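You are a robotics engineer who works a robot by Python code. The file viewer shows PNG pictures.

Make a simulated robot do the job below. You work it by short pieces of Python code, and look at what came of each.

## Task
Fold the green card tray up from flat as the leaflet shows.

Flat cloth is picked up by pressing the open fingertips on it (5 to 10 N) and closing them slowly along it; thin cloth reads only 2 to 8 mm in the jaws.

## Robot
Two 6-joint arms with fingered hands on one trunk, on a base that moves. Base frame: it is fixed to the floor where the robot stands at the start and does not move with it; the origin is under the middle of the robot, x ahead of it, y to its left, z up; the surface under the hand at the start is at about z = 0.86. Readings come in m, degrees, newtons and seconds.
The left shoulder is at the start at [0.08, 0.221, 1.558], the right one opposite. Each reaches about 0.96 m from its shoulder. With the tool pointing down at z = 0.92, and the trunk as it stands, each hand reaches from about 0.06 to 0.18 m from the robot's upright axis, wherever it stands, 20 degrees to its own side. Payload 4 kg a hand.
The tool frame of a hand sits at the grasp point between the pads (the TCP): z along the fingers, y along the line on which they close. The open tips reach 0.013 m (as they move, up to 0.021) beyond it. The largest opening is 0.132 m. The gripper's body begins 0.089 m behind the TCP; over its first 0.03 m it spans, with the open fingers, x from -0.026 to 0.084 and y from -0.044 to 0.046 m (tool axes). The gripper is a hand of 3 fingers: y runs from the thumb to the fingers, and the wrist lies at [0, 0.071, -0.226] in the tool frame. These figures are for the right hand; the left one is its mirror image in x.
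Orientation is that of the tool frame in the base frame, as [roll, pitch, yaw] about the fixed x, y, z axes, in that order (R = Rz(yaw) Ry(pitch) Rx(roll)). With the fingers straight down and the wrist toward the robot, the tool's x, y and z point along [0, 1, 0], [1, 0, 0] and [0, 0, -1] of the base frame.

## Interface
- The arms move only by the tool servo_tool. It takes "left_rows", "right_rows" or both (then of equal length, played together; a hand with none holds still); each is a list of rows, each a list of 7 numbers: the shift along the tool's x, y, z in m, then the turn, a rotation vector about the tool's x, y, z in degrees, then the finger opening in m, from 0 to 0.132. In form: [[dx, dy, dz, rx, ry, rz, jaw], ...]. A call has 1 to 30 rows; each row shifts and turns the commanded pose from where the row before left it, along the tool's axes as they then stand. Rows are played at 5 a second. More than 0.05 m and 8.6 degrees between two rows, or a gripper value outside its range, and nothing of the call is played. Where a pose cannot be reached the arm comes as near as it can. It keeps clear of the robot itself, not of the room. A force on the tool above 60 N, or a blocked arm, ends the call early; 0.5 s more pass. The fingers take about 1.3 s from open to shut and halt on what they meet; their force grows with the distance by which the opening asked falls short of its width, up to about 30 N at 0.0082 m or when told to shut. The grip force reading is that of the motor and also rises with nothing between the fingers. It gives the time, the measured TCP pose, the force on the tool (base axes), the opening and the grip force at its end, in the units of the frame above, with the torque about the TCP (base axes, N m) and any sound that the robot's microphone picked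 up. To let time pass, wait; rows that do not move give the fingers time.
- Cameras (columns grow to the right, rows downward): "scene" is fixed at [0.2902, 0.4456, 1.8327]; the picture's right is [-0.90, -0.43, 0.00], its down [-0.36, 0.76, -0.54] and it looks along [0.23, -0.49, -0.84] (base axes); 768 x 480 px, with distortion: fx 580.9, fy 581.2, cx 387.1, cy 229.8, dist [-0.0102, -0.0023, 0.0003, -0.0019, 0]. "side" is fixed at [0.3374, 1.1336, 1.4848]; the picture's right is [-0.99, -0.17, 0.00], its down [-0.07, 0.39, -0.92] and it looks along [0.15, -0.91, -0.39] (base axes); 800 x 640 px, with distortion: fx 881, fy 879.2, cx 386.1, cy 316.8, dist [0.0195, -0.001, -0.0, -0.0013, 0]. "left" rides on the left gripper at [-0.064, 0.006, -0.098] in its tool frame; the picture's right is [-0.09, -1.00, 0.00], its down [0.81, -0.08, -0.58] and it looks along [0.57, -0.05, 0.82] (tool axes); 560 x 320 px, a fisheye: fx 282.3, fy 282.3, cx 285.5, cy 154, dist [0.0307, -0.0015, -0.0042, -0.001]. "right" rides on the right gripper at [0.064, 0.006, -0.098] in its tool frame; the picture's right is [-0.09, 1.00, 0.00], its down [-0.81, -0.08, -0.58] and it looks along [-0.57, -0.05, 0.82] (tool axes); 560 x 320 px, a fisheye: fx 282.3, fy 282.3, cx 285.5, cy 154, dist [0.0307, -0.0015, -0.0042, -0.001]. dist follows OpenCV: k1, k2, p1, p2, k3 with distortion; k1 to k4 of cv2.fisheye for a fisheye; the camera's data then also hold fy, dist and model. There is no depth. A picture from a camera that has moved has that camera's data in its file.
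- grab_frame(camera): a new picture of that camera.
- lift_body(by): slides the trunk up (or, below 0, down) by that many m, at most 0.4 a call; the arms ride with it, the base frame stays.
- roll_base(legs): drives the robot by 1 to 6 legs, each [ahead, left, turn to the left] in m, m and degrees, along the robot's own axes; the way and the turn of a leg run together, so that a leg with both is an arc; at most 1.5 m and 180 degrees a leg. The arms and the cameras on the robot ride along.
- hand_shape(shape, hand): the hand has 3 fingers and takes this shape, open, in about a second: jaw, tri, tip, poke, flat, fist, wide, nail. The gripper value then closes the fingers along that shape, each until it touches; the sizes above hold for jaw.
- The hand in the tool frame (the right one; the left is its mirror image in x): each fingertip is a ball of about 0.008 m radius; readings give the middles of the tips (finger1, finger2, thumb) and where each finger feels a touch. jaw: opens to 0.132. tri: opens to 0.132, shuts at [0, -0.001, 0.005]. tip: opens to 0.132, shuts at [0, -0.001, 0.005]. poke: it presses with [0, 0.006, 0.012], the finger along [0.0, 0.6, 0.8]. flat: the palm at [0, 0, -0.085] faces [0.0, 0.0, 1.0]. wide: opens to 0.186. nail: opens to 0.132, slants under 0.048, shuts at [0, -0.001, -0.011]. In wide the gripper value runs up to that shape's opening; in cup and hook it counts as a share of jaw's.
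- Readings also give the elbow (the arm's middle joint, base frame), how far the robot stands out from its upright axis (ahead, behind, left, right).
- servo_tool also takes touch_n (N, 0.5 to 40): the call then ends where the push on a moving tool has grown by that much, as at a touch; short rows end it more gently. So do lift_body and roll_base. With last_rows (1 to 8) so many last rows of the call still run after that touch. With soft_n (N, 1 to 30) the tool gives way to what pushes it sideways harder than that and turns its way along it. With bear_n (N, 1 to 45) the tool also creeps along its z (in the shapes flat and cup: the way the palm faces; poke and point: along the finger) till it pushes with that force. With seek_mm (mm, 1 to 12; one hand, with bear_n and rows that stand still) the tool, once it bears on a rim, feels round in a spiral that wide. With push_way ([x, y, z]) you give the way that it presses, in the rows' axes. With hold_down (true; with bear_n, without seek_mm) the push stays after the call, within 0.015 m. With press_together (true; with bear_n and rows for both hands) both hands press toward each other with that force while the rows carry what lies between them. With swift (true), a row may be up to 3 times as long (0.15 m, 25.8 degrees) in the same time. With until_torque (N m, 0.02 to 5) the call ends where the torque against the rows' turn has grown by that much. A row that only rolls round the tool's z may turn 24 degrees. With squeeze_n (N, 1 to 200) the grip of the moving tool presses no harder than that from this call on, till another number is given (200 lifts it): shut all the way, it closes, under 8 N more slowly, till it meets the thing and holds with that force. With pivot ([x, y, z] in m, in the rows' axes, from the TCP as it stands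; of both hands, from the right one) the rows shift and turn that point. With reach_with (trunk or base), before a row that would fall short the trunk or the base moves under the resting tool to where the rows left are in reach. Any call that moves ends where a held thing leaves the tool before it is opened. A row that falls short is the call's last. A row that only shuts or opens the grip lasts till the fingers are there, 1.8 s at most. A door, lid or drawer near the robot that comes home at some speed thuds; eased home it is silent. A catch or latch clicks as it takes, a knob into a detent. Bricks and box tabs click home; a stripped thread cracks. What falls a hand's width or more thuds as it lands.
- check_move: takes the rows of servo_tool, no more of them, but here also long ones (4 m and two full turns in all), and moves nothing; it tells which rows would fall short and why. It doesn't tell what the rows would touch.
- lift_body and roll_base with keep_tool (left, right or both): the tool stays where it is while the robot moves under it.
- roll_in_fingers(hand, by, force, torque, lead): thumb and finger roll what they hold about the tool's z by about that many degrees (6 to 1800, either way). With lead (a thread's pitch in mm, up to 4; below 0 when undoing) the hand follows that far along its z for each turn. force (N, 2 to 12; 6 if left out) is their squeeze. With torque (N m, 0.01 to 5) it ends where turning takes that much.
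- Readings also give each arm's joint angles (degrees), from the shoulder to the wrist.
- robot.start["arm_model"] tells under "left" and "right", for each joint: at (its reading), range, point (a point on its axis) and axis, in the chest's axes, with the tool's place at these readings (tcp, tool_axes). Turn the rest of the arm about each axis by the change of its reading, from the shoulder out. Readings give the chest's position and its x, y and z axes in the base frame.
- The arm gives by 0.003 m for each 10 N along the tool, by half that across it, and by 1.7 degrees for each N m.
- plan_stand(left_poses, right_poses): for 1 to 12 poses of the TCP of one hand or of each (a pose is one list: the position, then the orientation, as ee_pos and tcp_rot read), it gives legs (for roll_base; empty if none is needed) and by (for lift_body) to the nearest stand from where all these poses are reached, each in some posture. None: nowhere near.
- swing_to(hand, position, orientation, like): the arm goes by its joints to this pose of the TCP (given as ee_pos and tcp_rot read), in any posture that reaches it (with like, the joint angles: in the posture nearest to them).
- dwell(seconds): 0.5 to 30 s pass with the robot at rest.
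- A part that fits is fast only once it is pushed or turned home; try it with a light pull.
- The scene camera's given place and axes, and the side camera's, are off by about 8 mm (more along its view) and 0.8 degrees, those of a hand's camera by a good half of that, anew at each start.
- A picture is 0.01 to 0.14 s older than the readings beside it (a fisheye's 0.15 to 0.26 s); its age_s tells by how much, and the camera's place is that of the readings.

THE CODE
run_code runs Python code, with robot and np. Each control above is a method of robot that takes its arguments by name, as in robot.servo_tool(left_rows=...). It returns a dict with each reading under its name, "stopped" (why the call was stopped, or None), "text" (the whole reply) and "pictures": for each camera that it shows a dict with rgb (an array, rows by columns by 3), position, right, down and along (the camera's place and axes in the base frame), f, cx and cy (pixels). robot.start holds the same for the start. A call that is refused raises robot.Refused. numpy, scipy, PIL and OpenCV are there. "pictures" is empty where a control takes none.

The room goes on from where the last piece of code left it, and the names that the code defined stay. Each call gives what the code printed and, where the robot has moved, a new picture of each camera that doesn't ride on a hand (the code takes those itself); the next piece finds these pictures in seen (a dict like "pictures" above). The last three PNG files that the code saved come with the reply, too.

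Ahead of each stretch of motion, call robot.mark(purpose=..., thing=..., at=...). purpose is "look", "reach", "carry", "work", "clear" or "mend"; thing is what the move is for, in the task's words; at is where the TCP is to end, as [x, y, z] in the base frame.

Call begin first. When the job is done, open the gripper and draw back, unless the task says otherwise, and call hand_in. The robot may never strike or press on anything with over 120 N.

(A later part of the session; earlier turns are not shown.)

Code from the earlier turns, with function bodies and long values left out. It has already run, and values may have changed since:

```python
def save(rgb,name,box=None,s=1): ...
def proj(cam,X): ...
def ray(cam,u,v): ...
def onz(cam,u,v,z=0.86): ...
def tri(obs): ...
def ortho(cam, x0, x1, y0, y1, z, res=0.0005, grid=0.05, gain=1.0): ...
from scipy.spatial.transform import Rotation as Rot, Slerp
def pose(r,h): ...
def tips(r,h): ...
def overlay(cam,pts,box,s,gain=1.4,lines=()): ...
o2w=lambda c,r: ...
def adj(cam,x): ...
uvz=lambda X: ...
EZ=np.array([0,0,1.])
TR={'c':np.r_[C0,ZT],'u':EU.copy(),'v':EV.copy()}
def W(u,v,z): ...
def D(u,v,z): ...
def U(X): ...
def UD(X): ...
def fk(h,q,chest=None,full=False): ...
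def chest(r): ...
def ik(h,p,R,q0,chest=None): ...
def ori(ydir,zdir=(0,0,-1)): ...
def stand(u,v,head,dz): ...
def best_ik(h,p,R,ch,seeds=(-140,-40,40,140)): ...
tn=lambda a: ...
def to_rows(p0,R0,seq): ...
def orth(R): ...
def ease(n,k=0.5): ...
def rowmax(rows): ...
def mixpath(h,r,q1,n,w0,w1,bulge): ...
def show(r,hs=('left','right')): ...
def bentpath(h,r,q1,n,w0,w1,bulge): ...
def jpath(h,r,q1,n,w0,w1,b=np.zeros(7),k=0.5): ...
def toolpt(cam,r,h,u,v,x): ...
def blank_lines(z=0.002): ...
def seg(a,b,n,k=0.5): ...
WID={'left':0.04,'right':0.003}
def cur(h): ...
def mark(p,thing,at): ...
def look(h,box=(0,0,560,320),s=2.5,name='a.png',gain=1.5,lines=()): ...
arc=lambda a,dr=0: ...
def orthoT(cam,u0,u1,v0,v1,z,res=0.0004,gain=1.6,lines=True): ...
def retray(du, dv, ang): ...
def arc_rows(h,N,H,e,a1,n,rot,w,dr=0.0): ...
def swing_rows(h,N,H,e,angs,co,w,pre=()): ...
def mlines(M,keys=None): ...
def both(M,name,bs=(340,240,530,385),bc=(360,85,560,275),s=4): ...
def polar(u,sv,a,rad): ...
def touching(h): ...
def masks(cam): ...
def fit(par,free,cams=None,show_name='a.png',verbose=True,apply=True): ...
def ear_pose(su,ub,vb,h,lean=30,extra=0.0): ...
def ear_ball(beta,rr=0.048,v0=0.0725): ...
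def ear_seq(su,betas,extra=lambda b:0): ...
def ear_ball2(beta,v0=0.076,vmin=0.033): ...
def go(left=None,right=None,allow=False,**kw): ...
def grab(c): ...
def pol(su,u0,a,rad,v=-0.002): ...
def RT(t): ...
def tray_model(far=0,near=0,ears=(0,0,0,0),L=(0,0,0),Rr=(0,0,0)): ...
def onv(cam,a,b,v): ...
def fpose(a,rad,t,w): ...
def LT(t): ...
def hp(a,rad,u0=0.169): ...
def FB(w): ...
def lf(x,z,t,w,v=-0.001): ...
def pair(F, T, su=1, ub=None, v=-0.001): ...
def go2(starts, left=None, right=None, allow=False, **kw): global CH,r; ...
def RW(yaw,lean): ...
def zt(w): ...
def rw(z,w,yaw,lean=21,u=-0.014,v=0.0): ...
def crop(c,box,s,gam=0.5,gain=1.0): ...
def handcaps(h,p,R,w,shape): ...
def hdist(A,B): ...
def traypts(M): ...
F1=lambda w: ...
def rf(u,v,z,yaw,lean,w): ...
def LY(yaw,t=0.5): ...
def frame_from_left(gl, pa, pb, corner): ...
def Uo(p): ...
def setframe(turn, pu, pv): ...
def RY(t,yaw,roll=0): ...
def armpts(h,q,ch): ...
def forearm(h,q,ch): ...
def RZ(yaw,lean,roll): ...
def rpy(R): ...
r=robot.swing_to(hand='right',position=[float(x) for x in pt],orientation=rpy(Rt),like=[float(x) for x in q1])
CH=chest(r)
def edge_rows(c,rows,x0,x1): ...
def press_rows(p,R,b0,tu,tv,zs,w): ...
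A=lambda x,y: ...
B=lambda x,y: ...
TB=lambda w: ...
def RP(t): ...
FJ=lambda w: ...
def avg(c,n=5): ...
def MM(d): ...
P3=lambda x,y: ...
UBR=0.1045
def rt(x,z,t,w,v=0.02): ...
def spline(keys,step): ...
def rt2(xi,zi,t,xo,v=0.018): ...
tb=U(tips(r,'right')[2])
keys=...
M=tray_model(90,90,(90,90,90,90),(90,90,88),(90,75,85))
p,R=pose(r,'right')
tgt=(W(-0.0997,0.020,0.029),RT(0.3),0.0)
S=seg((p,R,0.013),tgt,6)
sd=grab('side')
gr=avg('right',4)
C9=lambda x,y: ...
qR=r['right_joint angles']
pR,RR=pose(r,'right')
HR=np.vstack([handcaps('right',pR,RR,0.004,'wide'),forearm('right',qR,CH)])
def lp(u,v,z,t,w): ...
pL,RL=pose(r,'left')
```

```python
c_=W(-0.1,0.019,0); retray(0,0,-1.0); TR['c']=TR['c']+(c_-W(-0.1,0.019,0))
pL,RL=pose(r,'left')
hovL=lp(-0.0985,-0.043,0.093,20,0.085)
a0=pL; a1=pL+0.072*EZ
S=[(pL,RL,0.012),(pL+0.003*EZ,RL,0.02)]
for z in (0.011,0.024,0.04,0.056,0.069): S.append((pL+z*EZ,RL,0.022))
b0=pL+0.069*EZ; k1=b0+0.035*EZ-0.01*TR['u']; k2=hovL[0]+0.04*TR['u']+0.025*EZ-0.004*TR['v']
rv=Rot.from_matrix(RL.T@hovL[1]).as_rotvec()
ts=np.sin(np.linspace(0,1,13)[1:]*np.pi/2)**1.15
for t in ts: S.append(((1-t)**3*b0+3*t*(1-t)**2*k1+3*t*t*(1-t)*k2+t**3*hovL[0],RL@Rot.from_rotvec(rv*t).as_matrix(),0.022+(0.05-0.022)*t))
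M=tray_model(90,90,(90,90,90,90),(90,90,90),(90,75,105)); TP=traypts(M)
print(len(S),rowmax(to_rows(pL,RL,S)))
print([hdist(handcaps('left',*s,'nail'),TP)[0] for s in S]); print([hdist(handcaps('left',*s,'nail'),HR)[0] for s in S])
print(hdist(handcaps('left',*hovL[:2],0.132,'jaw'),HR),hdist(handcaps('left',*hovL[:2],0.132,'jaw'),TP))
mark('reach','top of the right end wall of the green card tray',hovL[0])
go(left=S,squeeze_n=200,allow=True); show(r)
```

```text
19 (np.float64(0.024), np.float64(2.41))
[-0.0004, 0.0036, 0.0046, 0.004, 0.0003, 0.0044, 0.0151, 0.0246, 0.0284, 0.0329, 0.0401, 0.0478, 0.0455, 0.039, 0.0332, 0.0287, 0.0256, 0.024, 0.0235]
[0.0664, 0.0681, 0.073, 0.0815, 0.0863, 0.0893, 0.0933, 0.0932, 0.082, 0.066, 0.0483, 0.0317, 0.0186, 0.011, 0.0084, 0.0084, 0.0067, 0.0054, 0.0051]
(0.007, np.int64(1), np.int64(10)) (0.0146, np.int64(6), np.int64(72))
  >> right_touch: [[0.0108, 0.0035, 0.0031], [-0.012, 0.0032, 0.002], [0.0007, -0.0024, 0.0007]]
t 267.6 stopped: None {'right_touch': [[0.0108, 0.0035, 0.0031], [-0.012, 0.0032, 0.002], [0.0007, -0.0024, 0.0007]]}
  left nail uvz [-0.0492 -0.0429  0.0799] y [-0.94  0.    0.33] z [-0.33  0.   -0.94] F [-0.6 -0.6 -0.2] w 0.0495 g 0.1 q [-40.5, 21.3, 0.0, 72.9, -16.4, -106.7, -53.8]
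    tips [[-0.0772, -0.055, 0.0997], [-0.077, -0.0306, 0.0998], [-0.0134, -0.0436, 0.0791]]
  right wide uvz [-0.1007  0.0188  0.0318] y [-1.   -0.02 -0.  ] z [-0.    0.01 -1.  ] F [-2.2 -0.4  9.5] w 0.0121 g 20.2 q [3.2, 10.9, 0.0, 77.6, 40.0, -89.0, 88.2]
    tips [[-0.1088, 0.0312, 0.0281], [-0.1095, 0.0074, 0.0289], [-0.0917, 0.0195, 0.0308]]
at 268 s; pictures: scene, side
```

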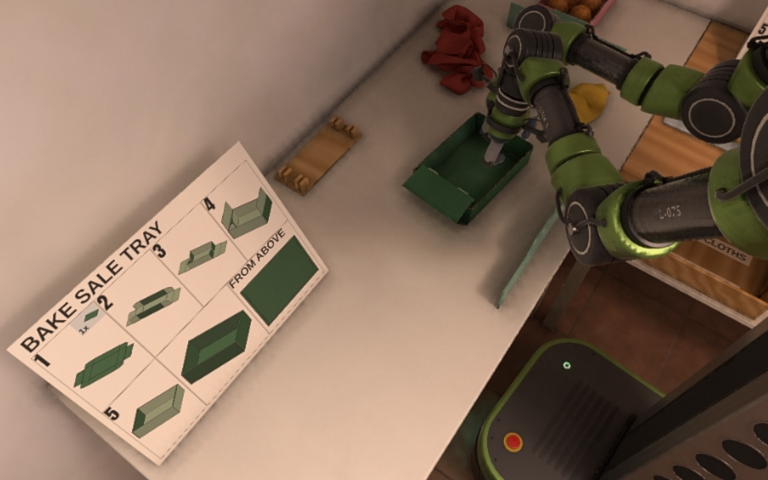

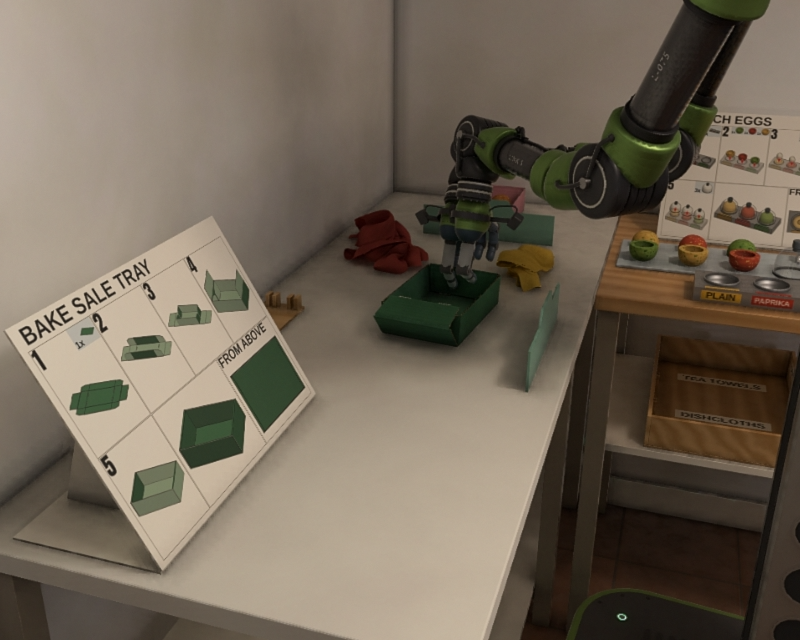

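```python
sd=avg('side',6); sc=avg('scene',6); gr=avg('right',4); gl=avg('left',4)
save(np.hstack([crop(sd,(365,240,515,355),6,0.55,1.4),crop(sc,(392,115,542,230),6,0.55,1.4)]),'a.png')
save(crop(gr,(0,0,560,320),3,0.6,1.3),'b.png')
save(crop(gl,(0,0,560,320),3,0.6,1.3),'c.png')
print(r['text'])
```

```text
time_s: 267.6
left_ee_pos: [0.4171, -0.3548, 0.9399]
left_tcp_rot: [160.5, 0.0, -15.4]
left_contact_force: [-0.7, -0.4, -0.2]
left_moment: [-0.02, 0.01, 0.0]
left_width: 0.0495
left_finger_force: 0.1
left_shape: nail
left_fingertips: [[-0.0122, 0.0329, -0.0094], [0.0122, 0.0328, -0.0095], [-0.0007, -0.0341, -0.0112]]
left_joint angles: [-40.5, 21.3, 0.0, 72.9, -16.4, -106.7, -53.8]
left_elbow: [0.219, -0.0647, 1.1922]
right_ee_pos: [0.4627, -0.4209, 0.8918]
right_tcp_rot: [-180.0, -0.4, -16.7]
right_contact_force: [-1.0, -2.0, 9.5]
right_moment: [-0.05, 0.02, 0.01]
right_width: 0.0121
right_finger_force: 20.2
right_shape: wide
right_fingertips: [[0.0126, 0.0078, 0.0038], [-0.0112, 0.009, 0.0028], [0.0005, -0.009, 0.001]]
right_touch: [[0.0108, 0.0035, 0.0031], [-0.012, 0.0032, 0.002], [0.0007, -0.0024, 0.0007]]
right_joint angles: [3.2, 10.9, 0.0, 77.6, 40.0, -89.0, 88.2]
right_elbow: [0.115, -0.3842, 1.1628]
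left joints allow a turn about the tool's z of: [110.0, -20.0]
trunk travel left (down, up): [-0.778, 0.062]
robot x, y, heading: [-0.0118, -0.1242, -14.1]
stands out: [0.623, 0.29, 0.321, 0.304]
chest position: [-0.0099, -0.1211, 1.5242]
chest axes: [[0.9696, -0.2448, -0.0014], [0.2448, 0.9696, 0.0008], [0.0012, -0.0012, 1.0]]
at 268 s; pictures: a.png, b.png, c.png
```

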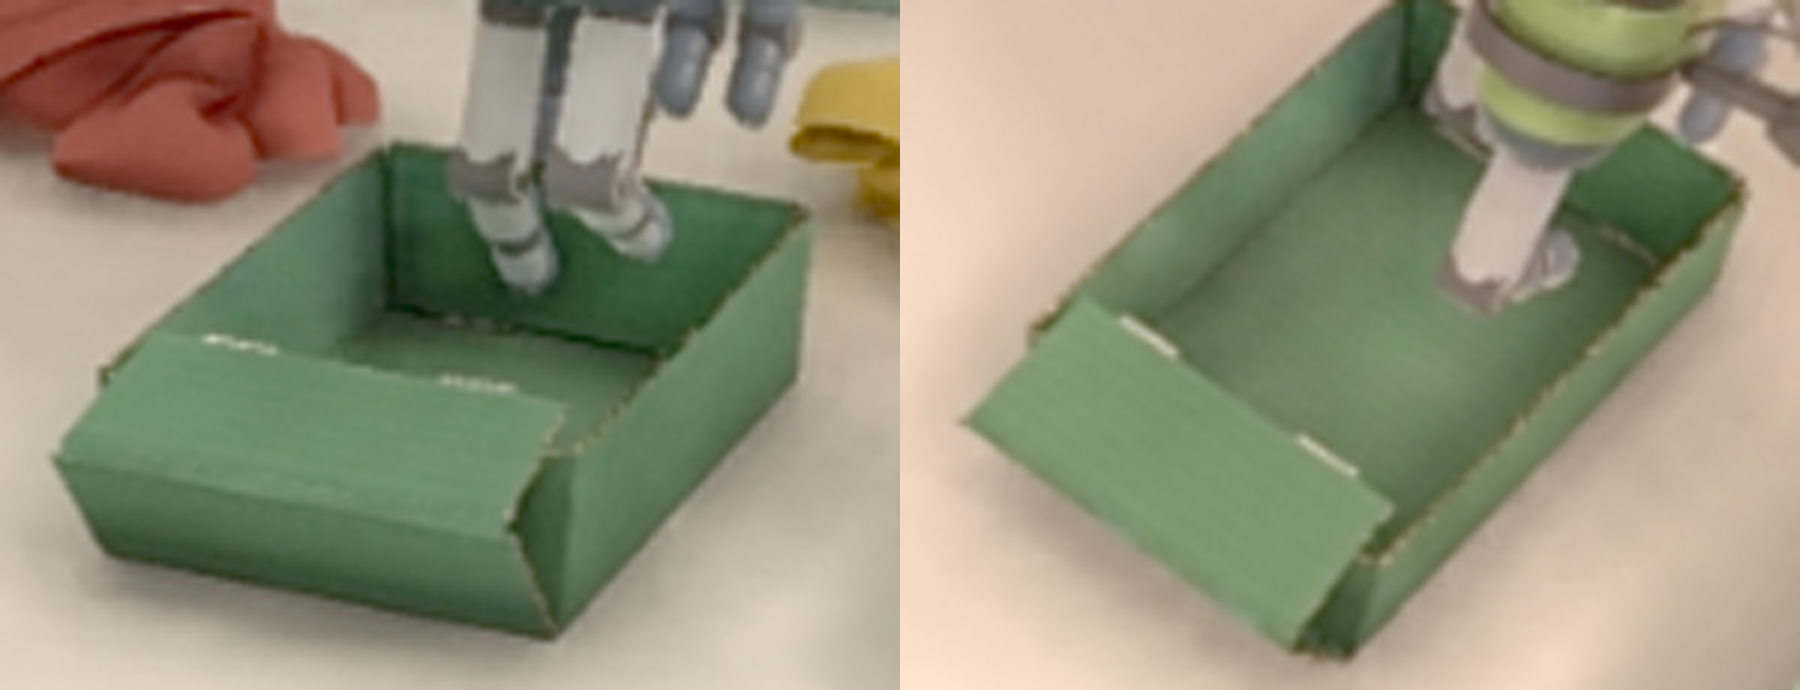

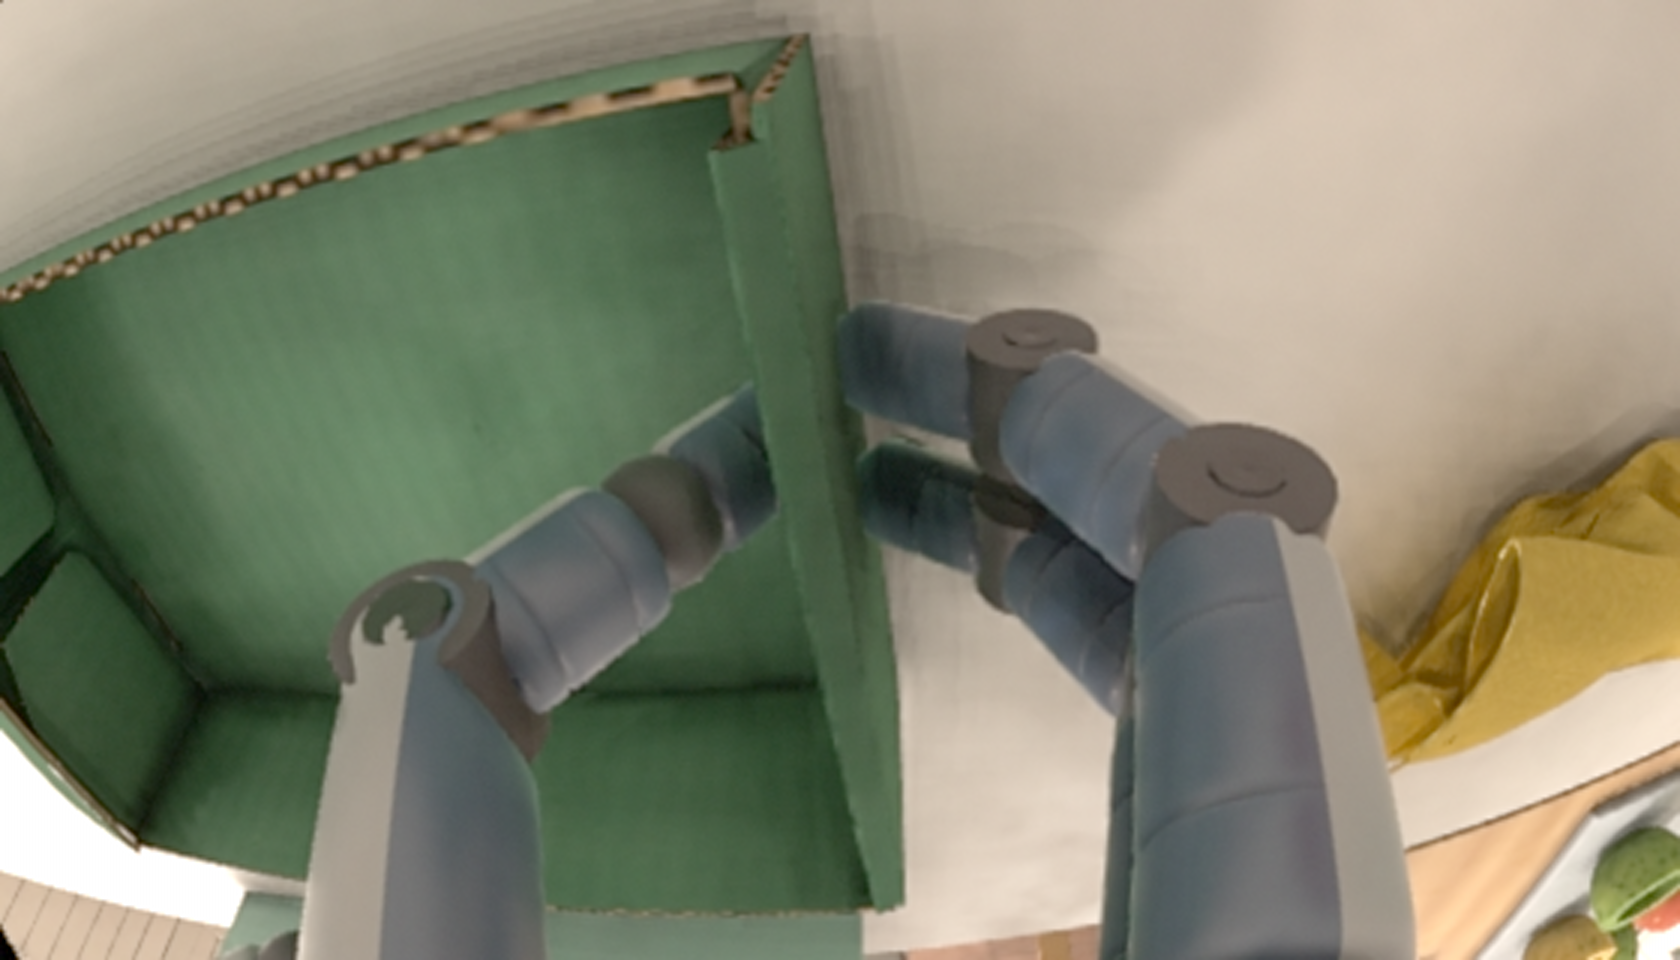

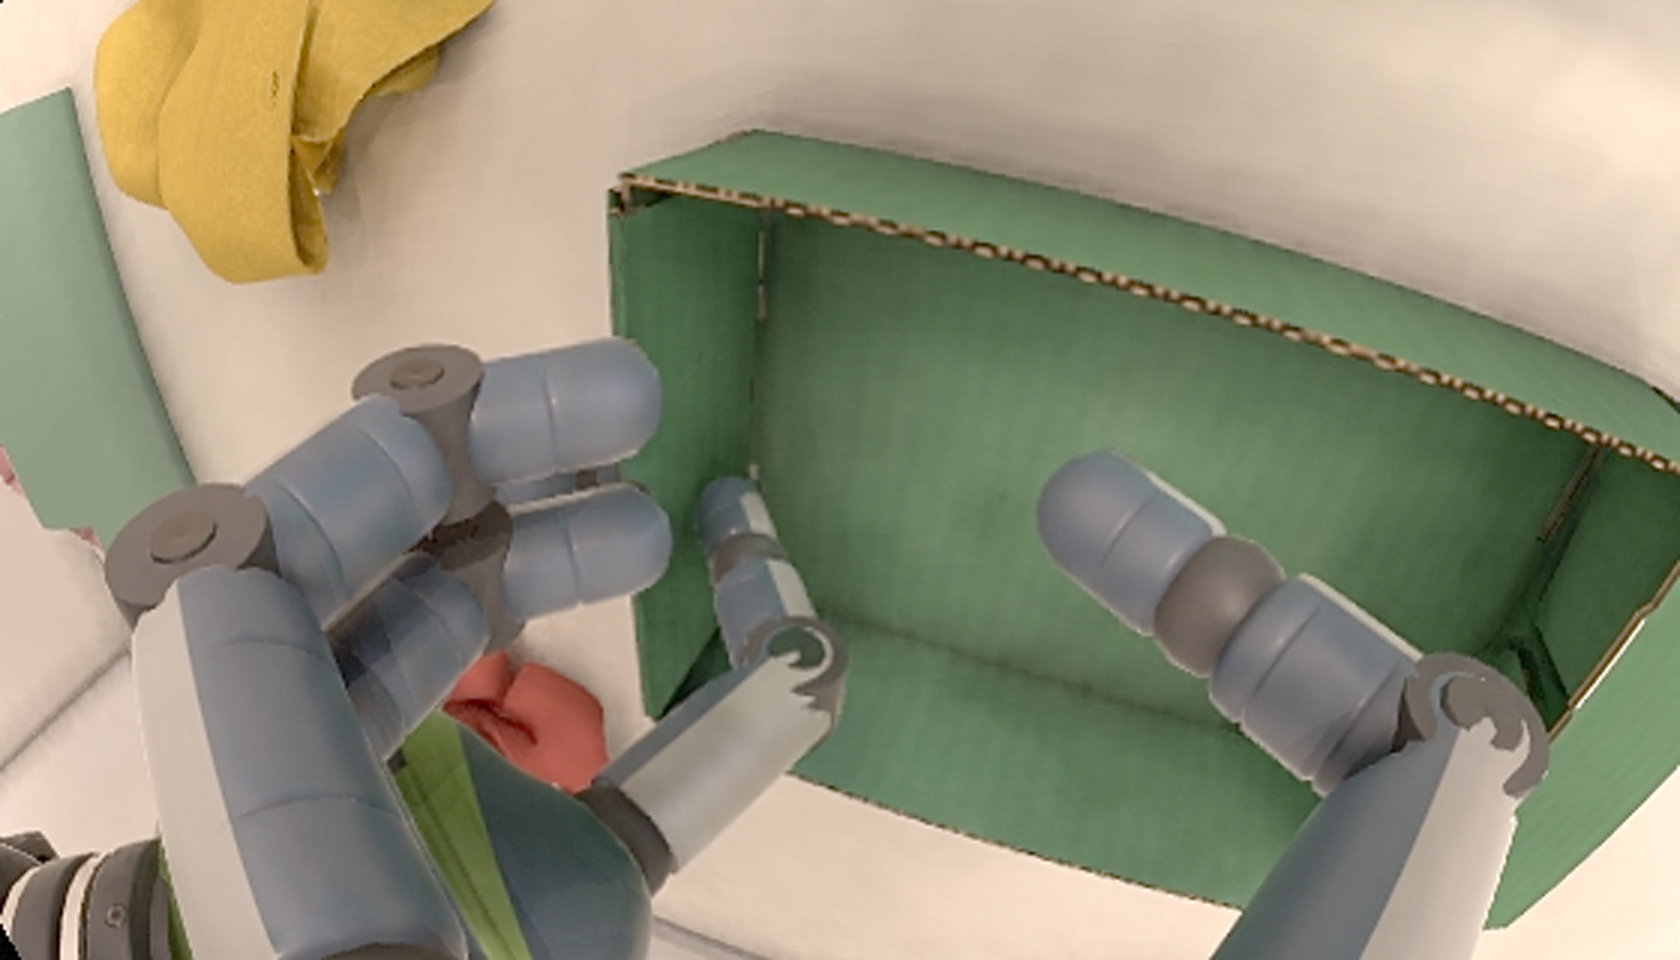

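```python
gl=avg('left',10); gr=avg('right',10)
save(np.hstack([crop(gl,(235,55,285,175),9,0.5,1.5),crop(gl,(190,45,250,165),9,0.5,1.4)]),'a.png')
save(crop(gl,(490,130,560,260),9,0.5,1.5),'b.png')
save(crop(gr,(0,100,90,290),6,0.5,1.5),'c.png')
```

```text
at 268 s; pictures: a.png, b.png, c.png
```

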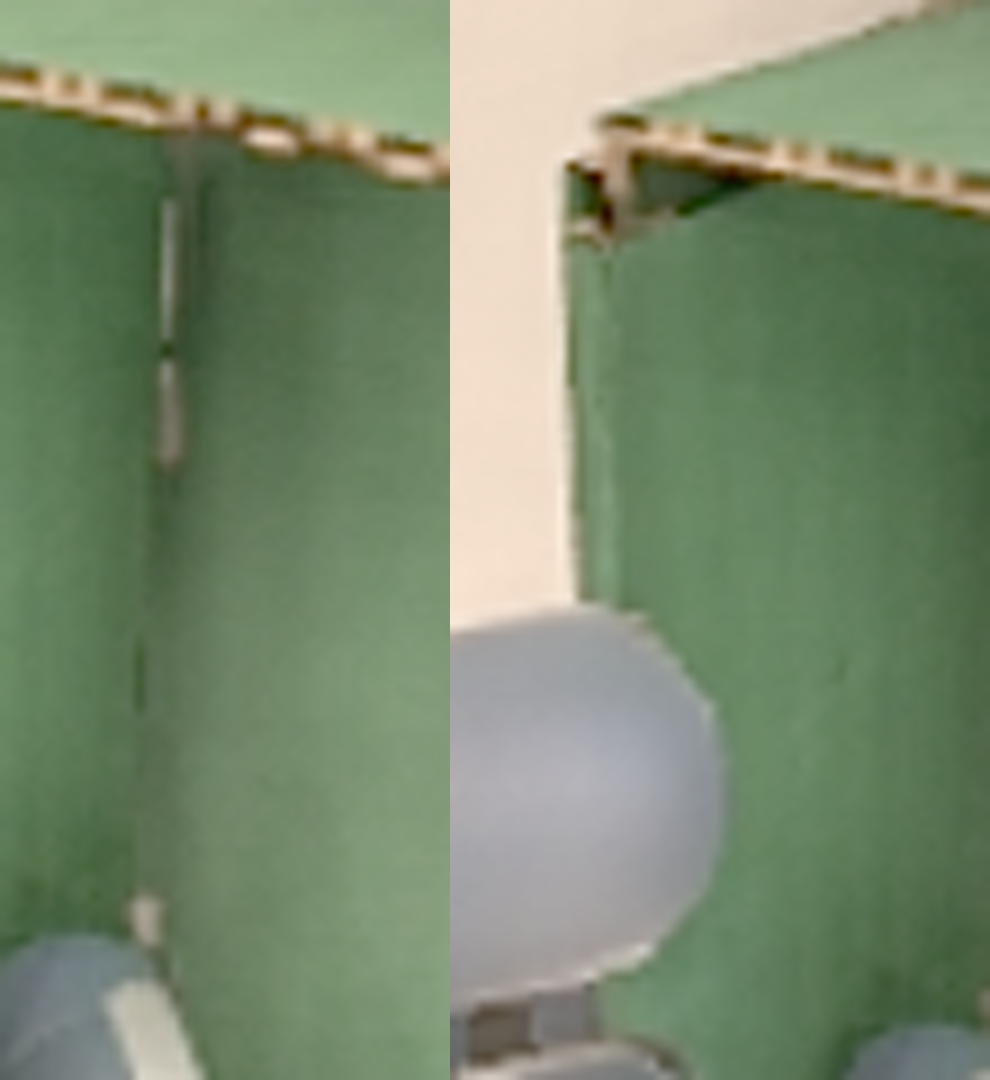

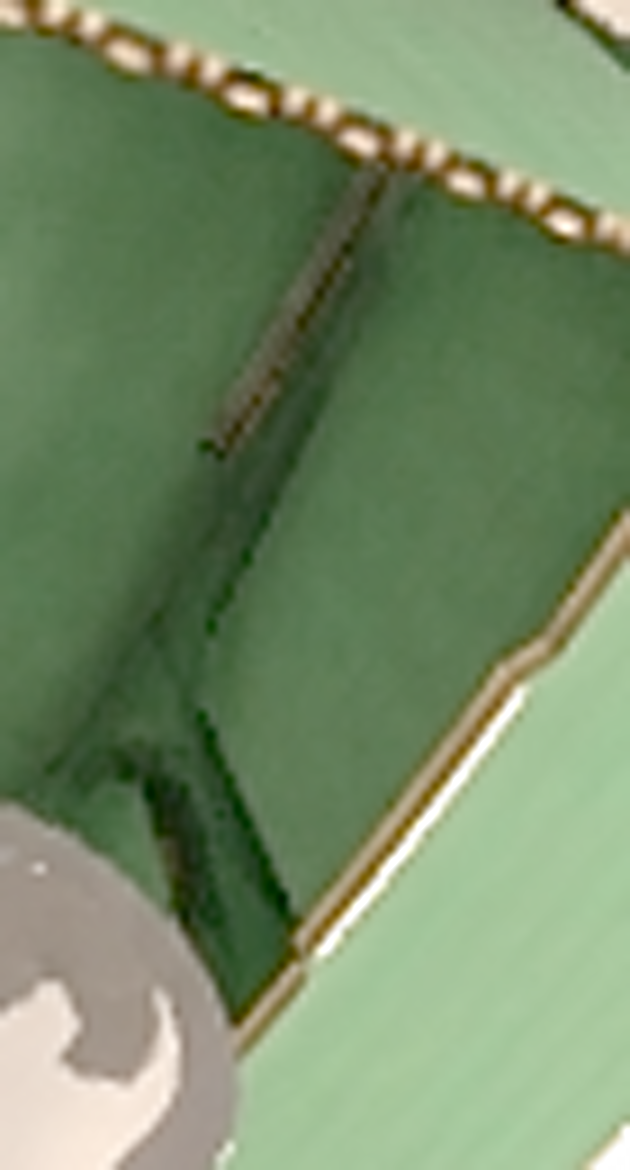

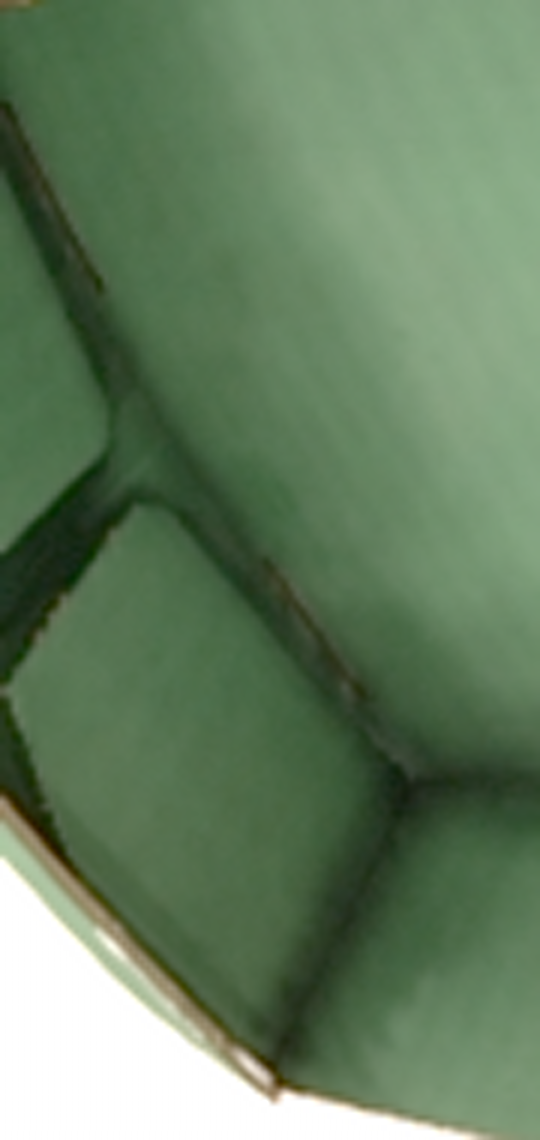

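```python
mark('reach','top of the right end wall of the green card tray',pose(r,'left')[0])
r=robot.hand_shape(shape='jaw',hand='left'); CH=chest(r); WID['left']=0.132; show(r); print([l for l in r['text'].split('\n') if 'sound' in l or 'click' in l])
gl=avg('left',6)
save(crop(gl,(0,0,560,320),3,0.6,1.3),'c.png')
print('cam',U(gl['position']))
```

```text
t 268.4 stopped: None {'right_touch': [[0.0108, 0.0026, 0.0031], [-0.0124, 0.0032, 0.0029], [0.0004, -0.003, 0.0009]]}
  left jaw uvz [-0.0493 -0.0429  0.0799] y [-0.94  0.    0.33] z [-0.33  0.   -0.94] F [-0.  -0.1 -1.1] w 0.1312 g 0.0 q [-40.5, 21.3, 0.0, 72.9, -16.4, -106.7, -53.8]
    tips [[-0.1209, -0.0551, 0.1003], [-0.1214, -0.0307, 0.0995], [0.018, -0.0436, 0.0503]]
  right wide uvz [-0.1007  0.0188  0.0318] y [-1.   -0.02 -0.  ] z [-0.    0.01 -1.  ] F [-1.5 -0.7  8.9] w 0.0122 g 20.2 q [3.2, 10.9, 0.0, 77.6, 40.0, -89.0, 88.2]
    tips [[-0.1076, 0.0313, 0.0293], [-0.1095, 0.0074, 0.0289], [-0.0917, 0.0195, 0.0308]]
[]
cam [-0.0218 -0.1099  0.175 ]
at 268 s; pictures: scene, side, c.png
```

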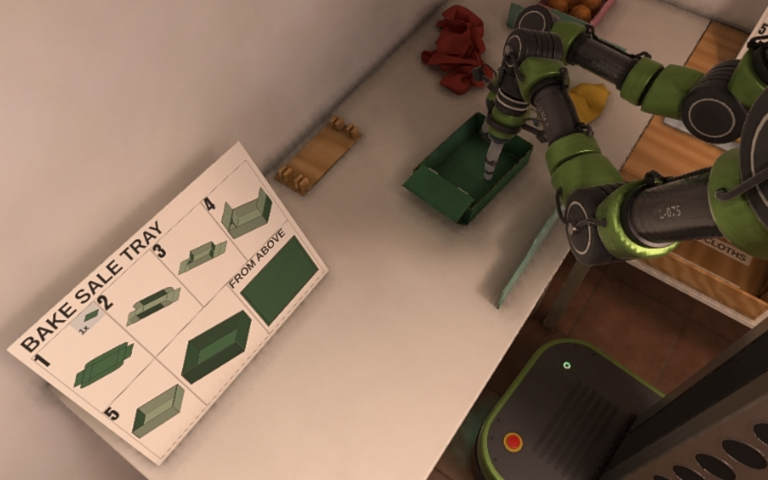

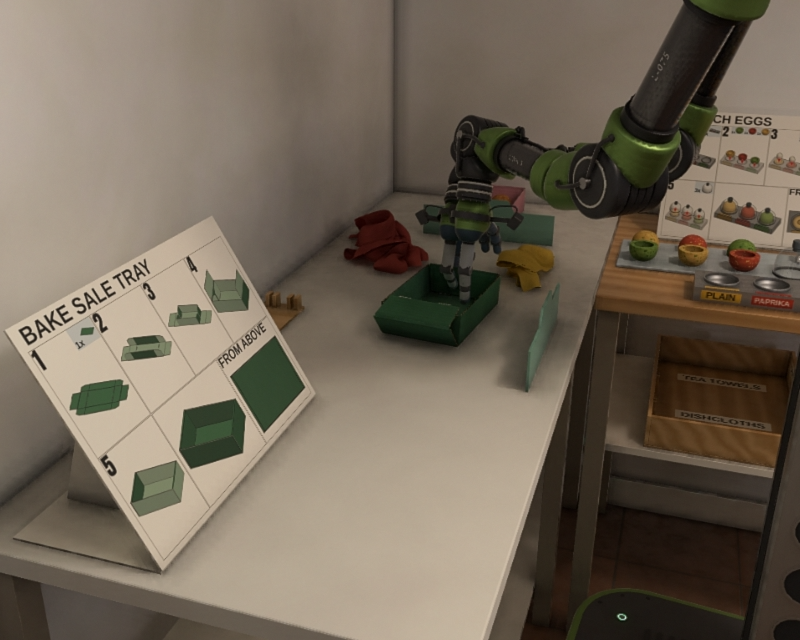

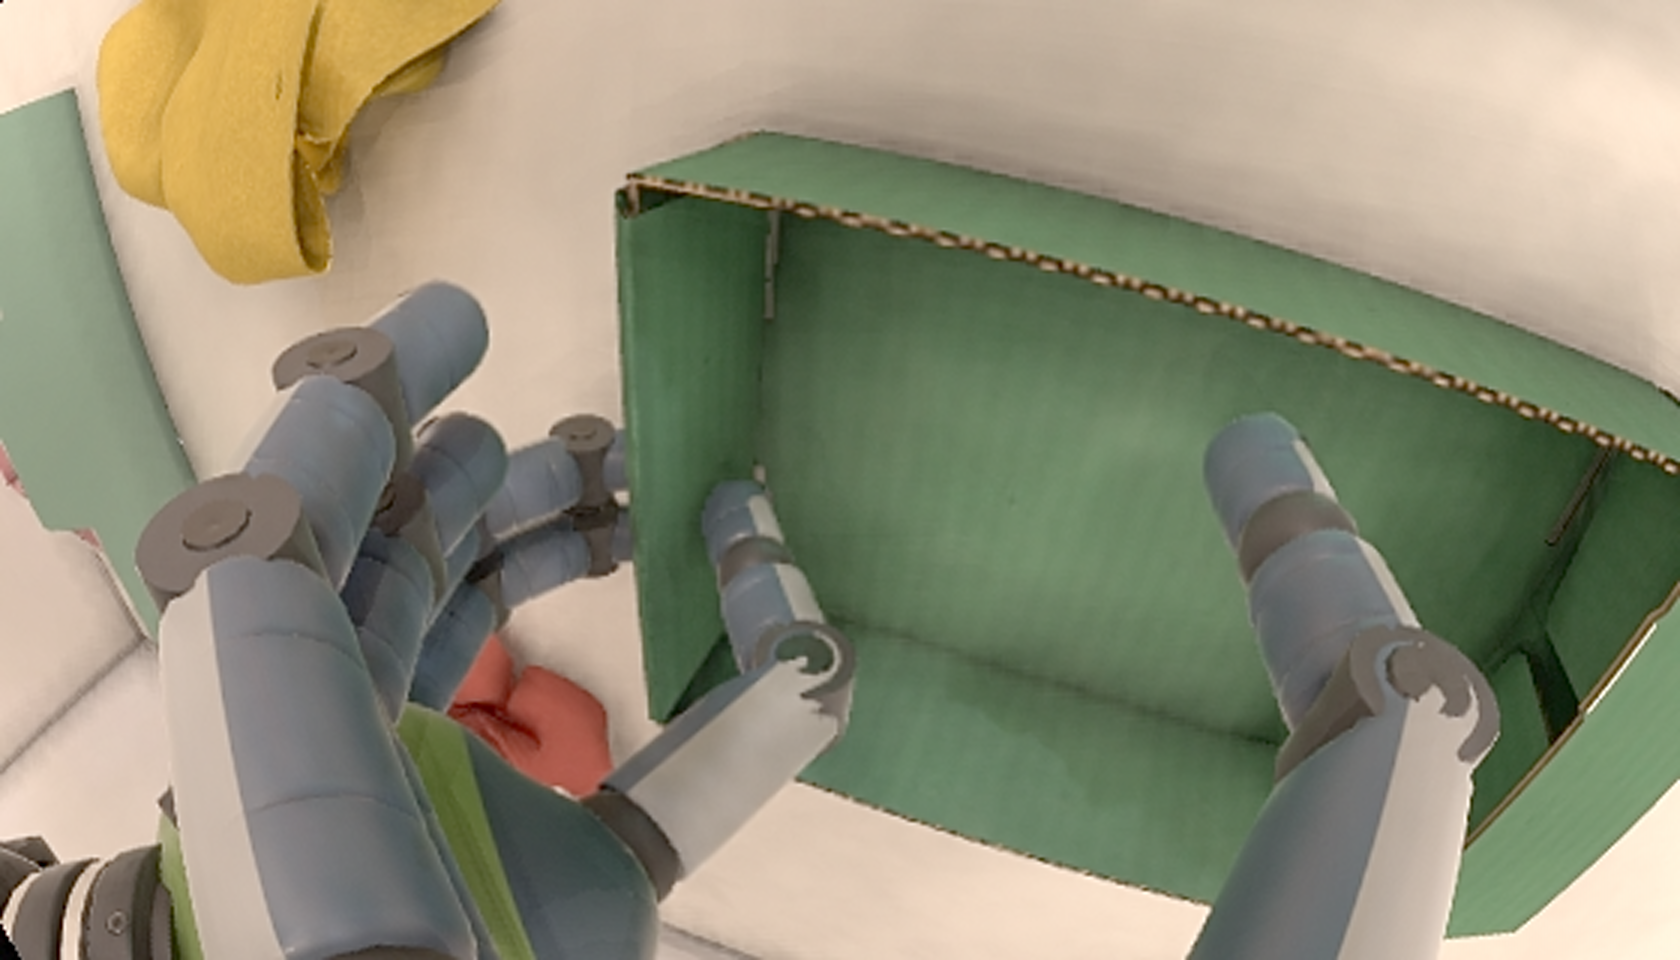

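```python
gl=avg('left',12)
save(np.hstack([crop(gl,(242,60,277,170),10,0.5,1.5),crop(gl,(195,50,235,160),10,0.5,1.4)]),'a.png')
g=np.asarray(gl['rgb'])
for y in (78,85,92,100,104,112): print(y,g[y,250:264].round().astype(int).tolist())
```

```text
78 [[9, 18, 7], [8, 17, 7], [8, 16, 6], [8, 15, 6], [7, 14, 5], [11, 16, 8], [20, 22, 14], [22, 23, 15], [21, 21, 14], [10, 12, 6], [4, 7, 1], [6, 10, 4], [7, 12, 6], [7, 12, 5]]
85 [[9, 19, 8], [8, 17, 7], [8, 17, 7], [8, 16, 6], [7, 13, 4], [19, 22, 14], [28, 29, 21], [18, 18, 12], [20, 21, 14], [8, 11, 5], [5, 10, 4], [7, 12, 6], [6, 12, 5], [7, 13, 6]]
92 [[9, 18, 7], [8, 16, 6], [7, 16, 6], [8, 15, 6], [8, 14, 6], [14, 18, 10], [18, 20, 12], [14, 16, 10], [6, 10, 3], [6, 12, 5], [8, 14, 7], [9, 16, 7], [9, 16, 8], [9, 16, 7]]
100 [[9, 20, 8], [9, 19, 8], [9, 18, 8], [8, 16, 7], [8, 13, 4], [19, 22, 14], [24, 25, 18], [20, 22, 14], [8, 13, 5], [10, 16, 8], [12, 19, 10], [13, 20, 10], [12, 19, 10], [13, 20, 11]]
104 [[10, 19, 8], [10, 19, 8], [10, 18, 8], [9, 16, 7], [10, 15, 6], [20, 22, 14], [24, 25, 18], [20, 22, 14], [11, 16, 7], [12, 19, 10], [14, 21, 11], [14, 21, 11], [15, 23, 12], [14, 22, 11]]
112 [[11, 21, 9], [11, 20, 9], [11, 19, 9], [11, 18, 8], [10, 16, 7], [11, 18, 9], [12, 19, 10], [11, 18, 9], [13, 20, 10], [14, 22, 12], [15, 23, 12], [16, 24, 14], [17, 25, 14], [18, 26, 15]]
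at 268 s; pictures: a.png
```

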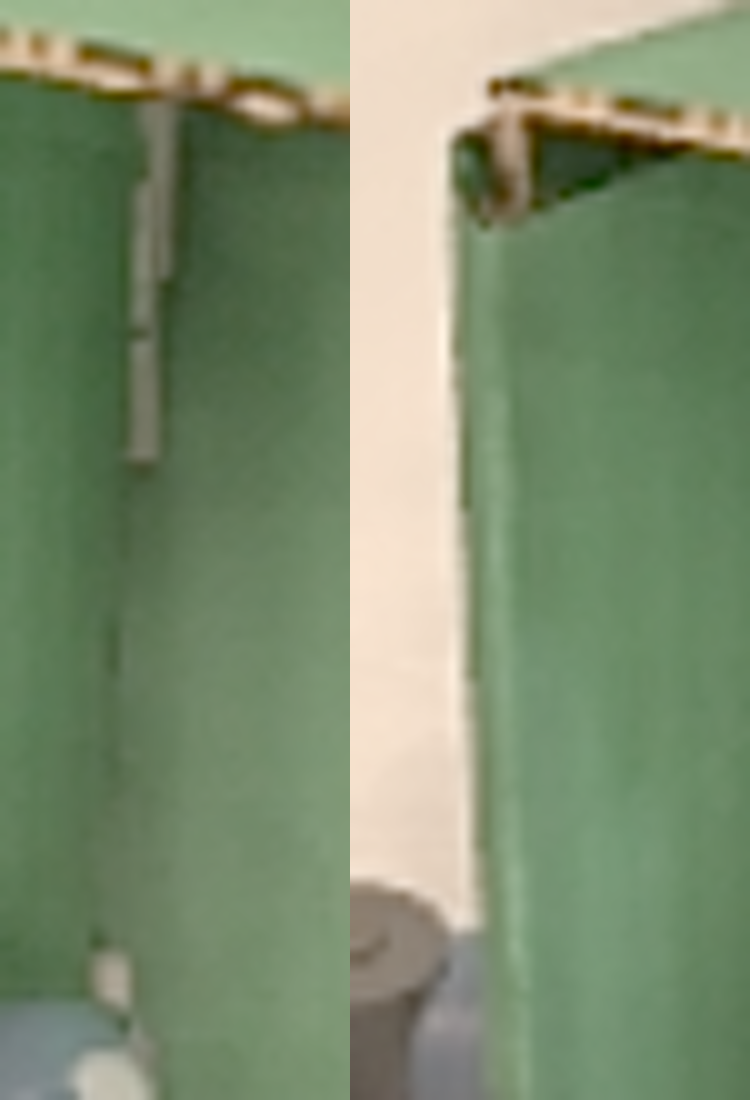

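```python
save(crop(gl,(500,135,555,215),14,0.5,1.7),'a.png')
g=np.asarray(gl['rgb'])
for y in (158,165,172,178):
    xs=range(512,545); print(y,[(x,int(g[y,x,0]),int(g[y,x,1])) for x in xs])
    print('   u', [round(U(onz(gl,x,y,0.8615))[0],4) for x in (515,520,525,530,535,540)])
for y in (78,100): print(y,[(x,U(onz(gl,x,y,0.8615))[:2].round(4).tolist()) for x in (254.5,255.5,257.5,258.5)])
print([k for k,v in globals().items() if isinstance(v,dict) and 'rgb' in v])
```

```text
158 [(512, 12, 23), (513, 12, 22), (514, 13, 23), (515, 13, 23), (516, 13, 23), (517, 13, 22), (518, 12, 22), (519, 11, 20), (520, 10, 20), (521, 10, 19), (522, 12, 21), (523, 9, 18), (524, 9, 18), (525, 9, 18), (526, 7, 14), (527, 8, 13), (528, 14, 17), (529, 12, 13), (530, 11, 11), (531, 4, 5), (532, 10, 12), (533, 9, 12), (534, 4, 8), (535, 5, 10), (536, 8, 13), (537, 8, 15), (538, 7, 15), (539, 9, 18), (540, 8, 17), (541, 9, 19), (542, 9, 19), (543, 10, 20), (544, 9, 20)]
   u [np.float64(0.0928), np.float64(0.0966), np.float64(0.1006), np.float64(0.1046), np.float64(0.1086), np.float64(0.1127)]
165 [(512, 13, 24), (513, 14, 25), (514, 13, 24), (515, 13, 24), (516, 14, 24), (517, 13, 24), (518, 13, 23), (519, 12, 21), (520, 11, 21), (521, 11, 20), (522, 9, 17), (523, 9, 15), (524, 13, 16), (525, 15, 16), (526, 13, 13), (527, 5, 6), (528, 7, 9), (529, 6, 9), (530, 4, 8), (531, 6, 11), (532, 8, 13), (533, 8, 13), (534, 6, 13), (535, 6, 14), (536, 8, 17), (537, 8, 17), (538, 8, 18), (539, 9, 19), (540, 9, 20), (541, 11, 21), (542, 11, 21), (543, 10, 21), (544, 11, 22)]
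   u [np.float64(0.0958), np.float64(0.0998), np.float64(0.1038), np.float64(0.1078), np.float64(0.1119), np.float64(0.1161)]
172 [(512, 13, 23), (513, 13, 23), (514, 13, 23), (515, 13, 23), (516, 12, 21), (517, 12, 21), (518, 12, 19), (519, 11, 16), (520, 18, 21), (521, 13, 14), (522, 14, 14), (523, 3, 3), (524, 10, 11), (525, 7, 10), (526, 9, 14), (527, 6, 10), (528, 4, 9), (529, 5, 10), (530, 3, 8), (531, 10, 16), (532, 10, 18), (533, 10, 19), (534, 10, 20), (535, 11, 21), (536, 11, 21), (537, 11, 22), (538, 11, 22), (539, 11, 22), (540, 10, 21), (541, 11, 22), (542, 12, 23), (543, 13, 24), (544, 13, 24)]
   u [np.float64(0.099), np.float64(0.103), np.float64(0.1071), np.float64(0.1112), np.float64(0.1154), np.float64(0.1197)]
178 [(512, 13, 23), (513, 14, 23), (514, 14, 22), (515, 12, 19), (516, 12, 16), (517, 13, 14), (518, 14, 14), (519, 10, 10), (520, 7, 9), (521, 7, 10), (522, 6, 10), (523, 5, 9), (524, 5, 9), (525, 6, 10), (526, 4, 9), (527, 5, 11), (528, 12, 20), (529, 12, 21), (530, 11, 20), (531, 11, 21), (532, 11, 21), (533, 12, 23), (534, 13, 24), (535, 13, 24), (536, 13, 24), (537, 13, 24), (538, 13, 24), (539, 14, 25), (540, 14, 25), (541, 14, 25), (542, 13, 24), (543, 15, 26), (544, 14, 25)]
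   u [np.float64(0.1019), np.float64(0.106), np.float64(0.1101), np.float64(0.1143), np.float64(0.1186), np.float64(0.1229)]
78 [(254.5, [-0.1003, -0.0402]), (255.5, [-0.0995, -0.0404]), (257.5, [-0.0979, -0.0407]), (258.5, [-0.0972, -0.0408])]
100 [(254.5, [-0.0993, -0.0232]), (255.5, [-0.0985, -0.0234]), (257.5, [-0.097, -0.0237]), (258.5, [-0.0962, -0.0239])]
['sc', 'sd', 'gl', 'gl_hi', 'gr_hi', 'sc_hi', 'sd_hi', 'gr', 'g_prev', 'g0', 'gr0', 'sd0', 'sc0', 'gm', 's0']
at 268 s; pictures: a.png
```

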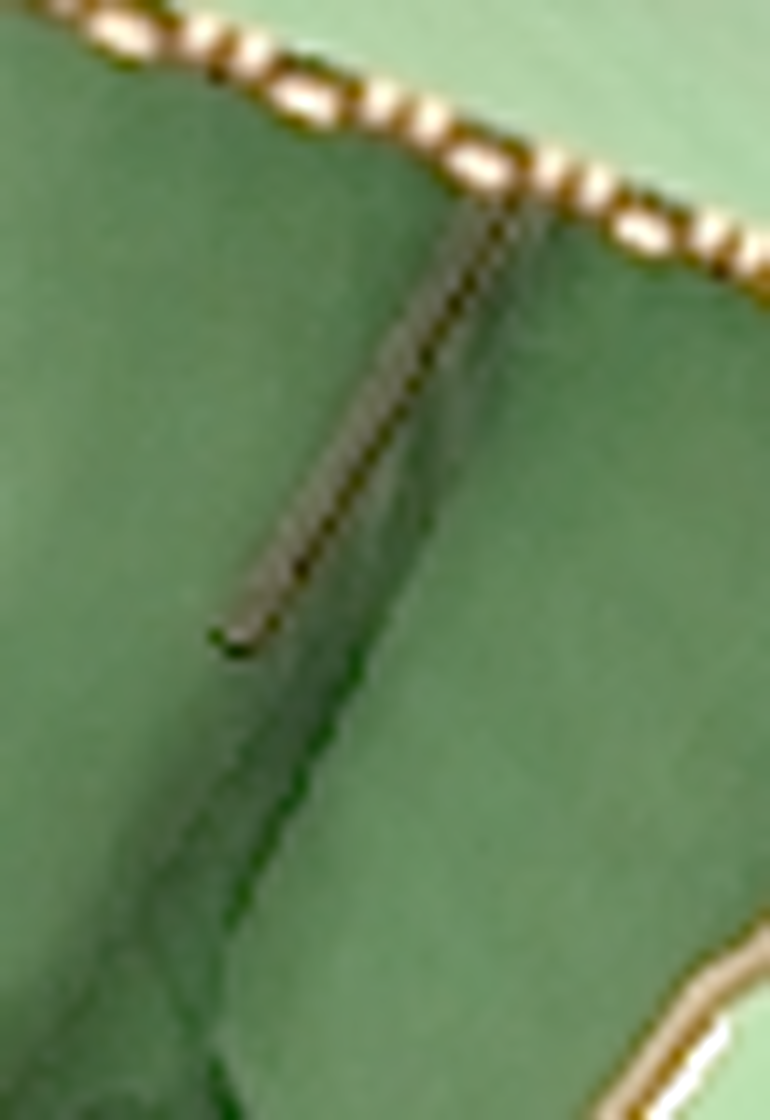

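```python
def onu(cam,a,b,u):
    d=UD(ray(cam,a,b)); o=U(cam['position']); return o+d*(u-o[0])/d[0]
for a,b in ((210.3,74),(210.7,100),(212.3,150)): print(U(onz(gl,a,b,0.9205)).round(4),onu(gl,a,b,-0.0975).round(4))
for a,b in ((205,74),(205.5,100),(207,140)): print('outer',U(onz(gl,a,b,0.9185)).round(4))
gr=avg('right',6)
print([U(onz(gr,a,b,0.9205)).round(4).tolist() for a,b in [P3(710,155),P3(783,520),P3(870,905)]])
print(r['left_fingertips'])
```

```text
[-0.0982 -0.0615  0.0605] [-0.0975 -0.062   0.0615]
[-0.0983 -0.047   0.0605] [-0.0975 -0.0477  0.0617]
[-0.0988 -0.0149  0.0605] [-0.0975 -0.0165  0.0624]
outer [-0.1028 -0.0601  0.0585]
outer [-0.1031 -0.0452  0.0585]
outer [-0.1035 -0.0193  0.0585]
[[-0.097, 0.0659, 0.0605], [-0.097, 0.0262, 0.0605], [-0.0967, -0.0665, 0.0605]]
[[-0.0123, 0.0743, 0.0047], [0.0121, 0.0746, 0.0056], [-0.0005, -0.0733, 0.0054]]
at 268 s; pictures: none, as the robot has not moved
```

```python
def raw(**kw):
    global r,CH
    r=robot.servo_tool(**kw); CH=chest(r)
    std=('time_s','left_ee','left_tcp','left_contact','left_moment','left_width','left_finger_force','left_shape','left_fingertips','left_joint','left_elbow','right_ee','right_tcp','right_contact','right_moment','right_width','right_finger_force','right_shape','right_fingertips','right_joint','right_elbow','trunk travel','robot x','stands out','chest','left joints','right joints','left_touch','right_touch')
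    for l in r['text'].split('\n'):
        if not l.startswith(std): print('  >>',l)
    return r
def tch(h):
    p,R=pose(r,h); return [None if t is None else U(p+R@np.array(t)).round(4).tolist() for t in r.get(h+'_touch',[None]*3)]
tgt=lp(-0.0987,-0.042,0.0655,20,0.085)
mark('work','top of the right end wall of the green card tray: press down',tgt[0])
raw(right_rows=[[0,0,0,0,0,0,0.0]],squeeze_n=12)
S=seg(cur('left'),lp(-0.0987,-0.042,0.078,20,0.085),5,0.3)+[lp(-0.0987,-0.042,z,20,0.085) for z in (0.075,0.0725,0.0705,0.069,0.0675,0.066)]
go(left=S,touch_n=3,squeeze_n=200,allow=True); show(r); print(tch('left'))
gl=avg('left',6); gr=avg('right',4)
save(crop(gl,(100,0,400,260),4,0.55,1.4),'a.png'); save(crop(gr,(180,0,420,320),3.5,0.55,1.4),'b.png')
```

```text
>> left_mean force: [-0.04, 0.11, -0.02]
  >> right_mean force: [-1.21, -1.66, 9.42]
  >> right_touch: [[0.0108, 0.0014, 0.0032], [-0.0117, 0.0033, 0.0028], [-0.0001, -0.0038, 0.0028]]
  >> stopped in row 10 (left hand): the force on the tool changed by as much as was asked; the commanded pose now lies on the row's line, as far along as the tool got
t 271.8 stopped: stopped in row 10 (left hand): the force on the tool changed by as much as was asked; the commanded pose now lies on the row's line, as far along as the tool got {'right_touch': [[0.0108, 0.0014, 0.0032], [-0.0117, 0.0033, 0.0028], [-0.0001, -0.0038, 0.0028]]}
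  left jaw uvz [-0.0491 -0.0415  0.0582] y [-0.94  0.    0.34] z [-0.34 -0.   -0.94] F [-0.1 -0.4 -1.1] w 0.0865 g 0.1 q [-40.2, 21.3, 0.0, 69.3, -15.6, -102.9, -53.0]
    tips [[-0.0973, -0.0529, 0.071], [-0.0994, -0.0299, 0.0709], [-0.0023, -0.0413, 0.0374]]
  right wide uvz [-0.1012  0.0192  0.0321] y [-1.   -0.02 -0.  ] z [ 0.  0. -1.] F [ 0.5 -0.   2.4] w 0.0105 g 11.8 q [3.3, 10.9, 0.0, 77.7, 40.0, -89.3, 88.2]
    tips [[-0.1093, 0.0313, 0.0287], [-0.11, 0.0079, 0.0292], [-0.0911, 0.0196, 0.0288]]
[None, None, None]
at 272 s; pictures: scene, side, a.png, b.png
```

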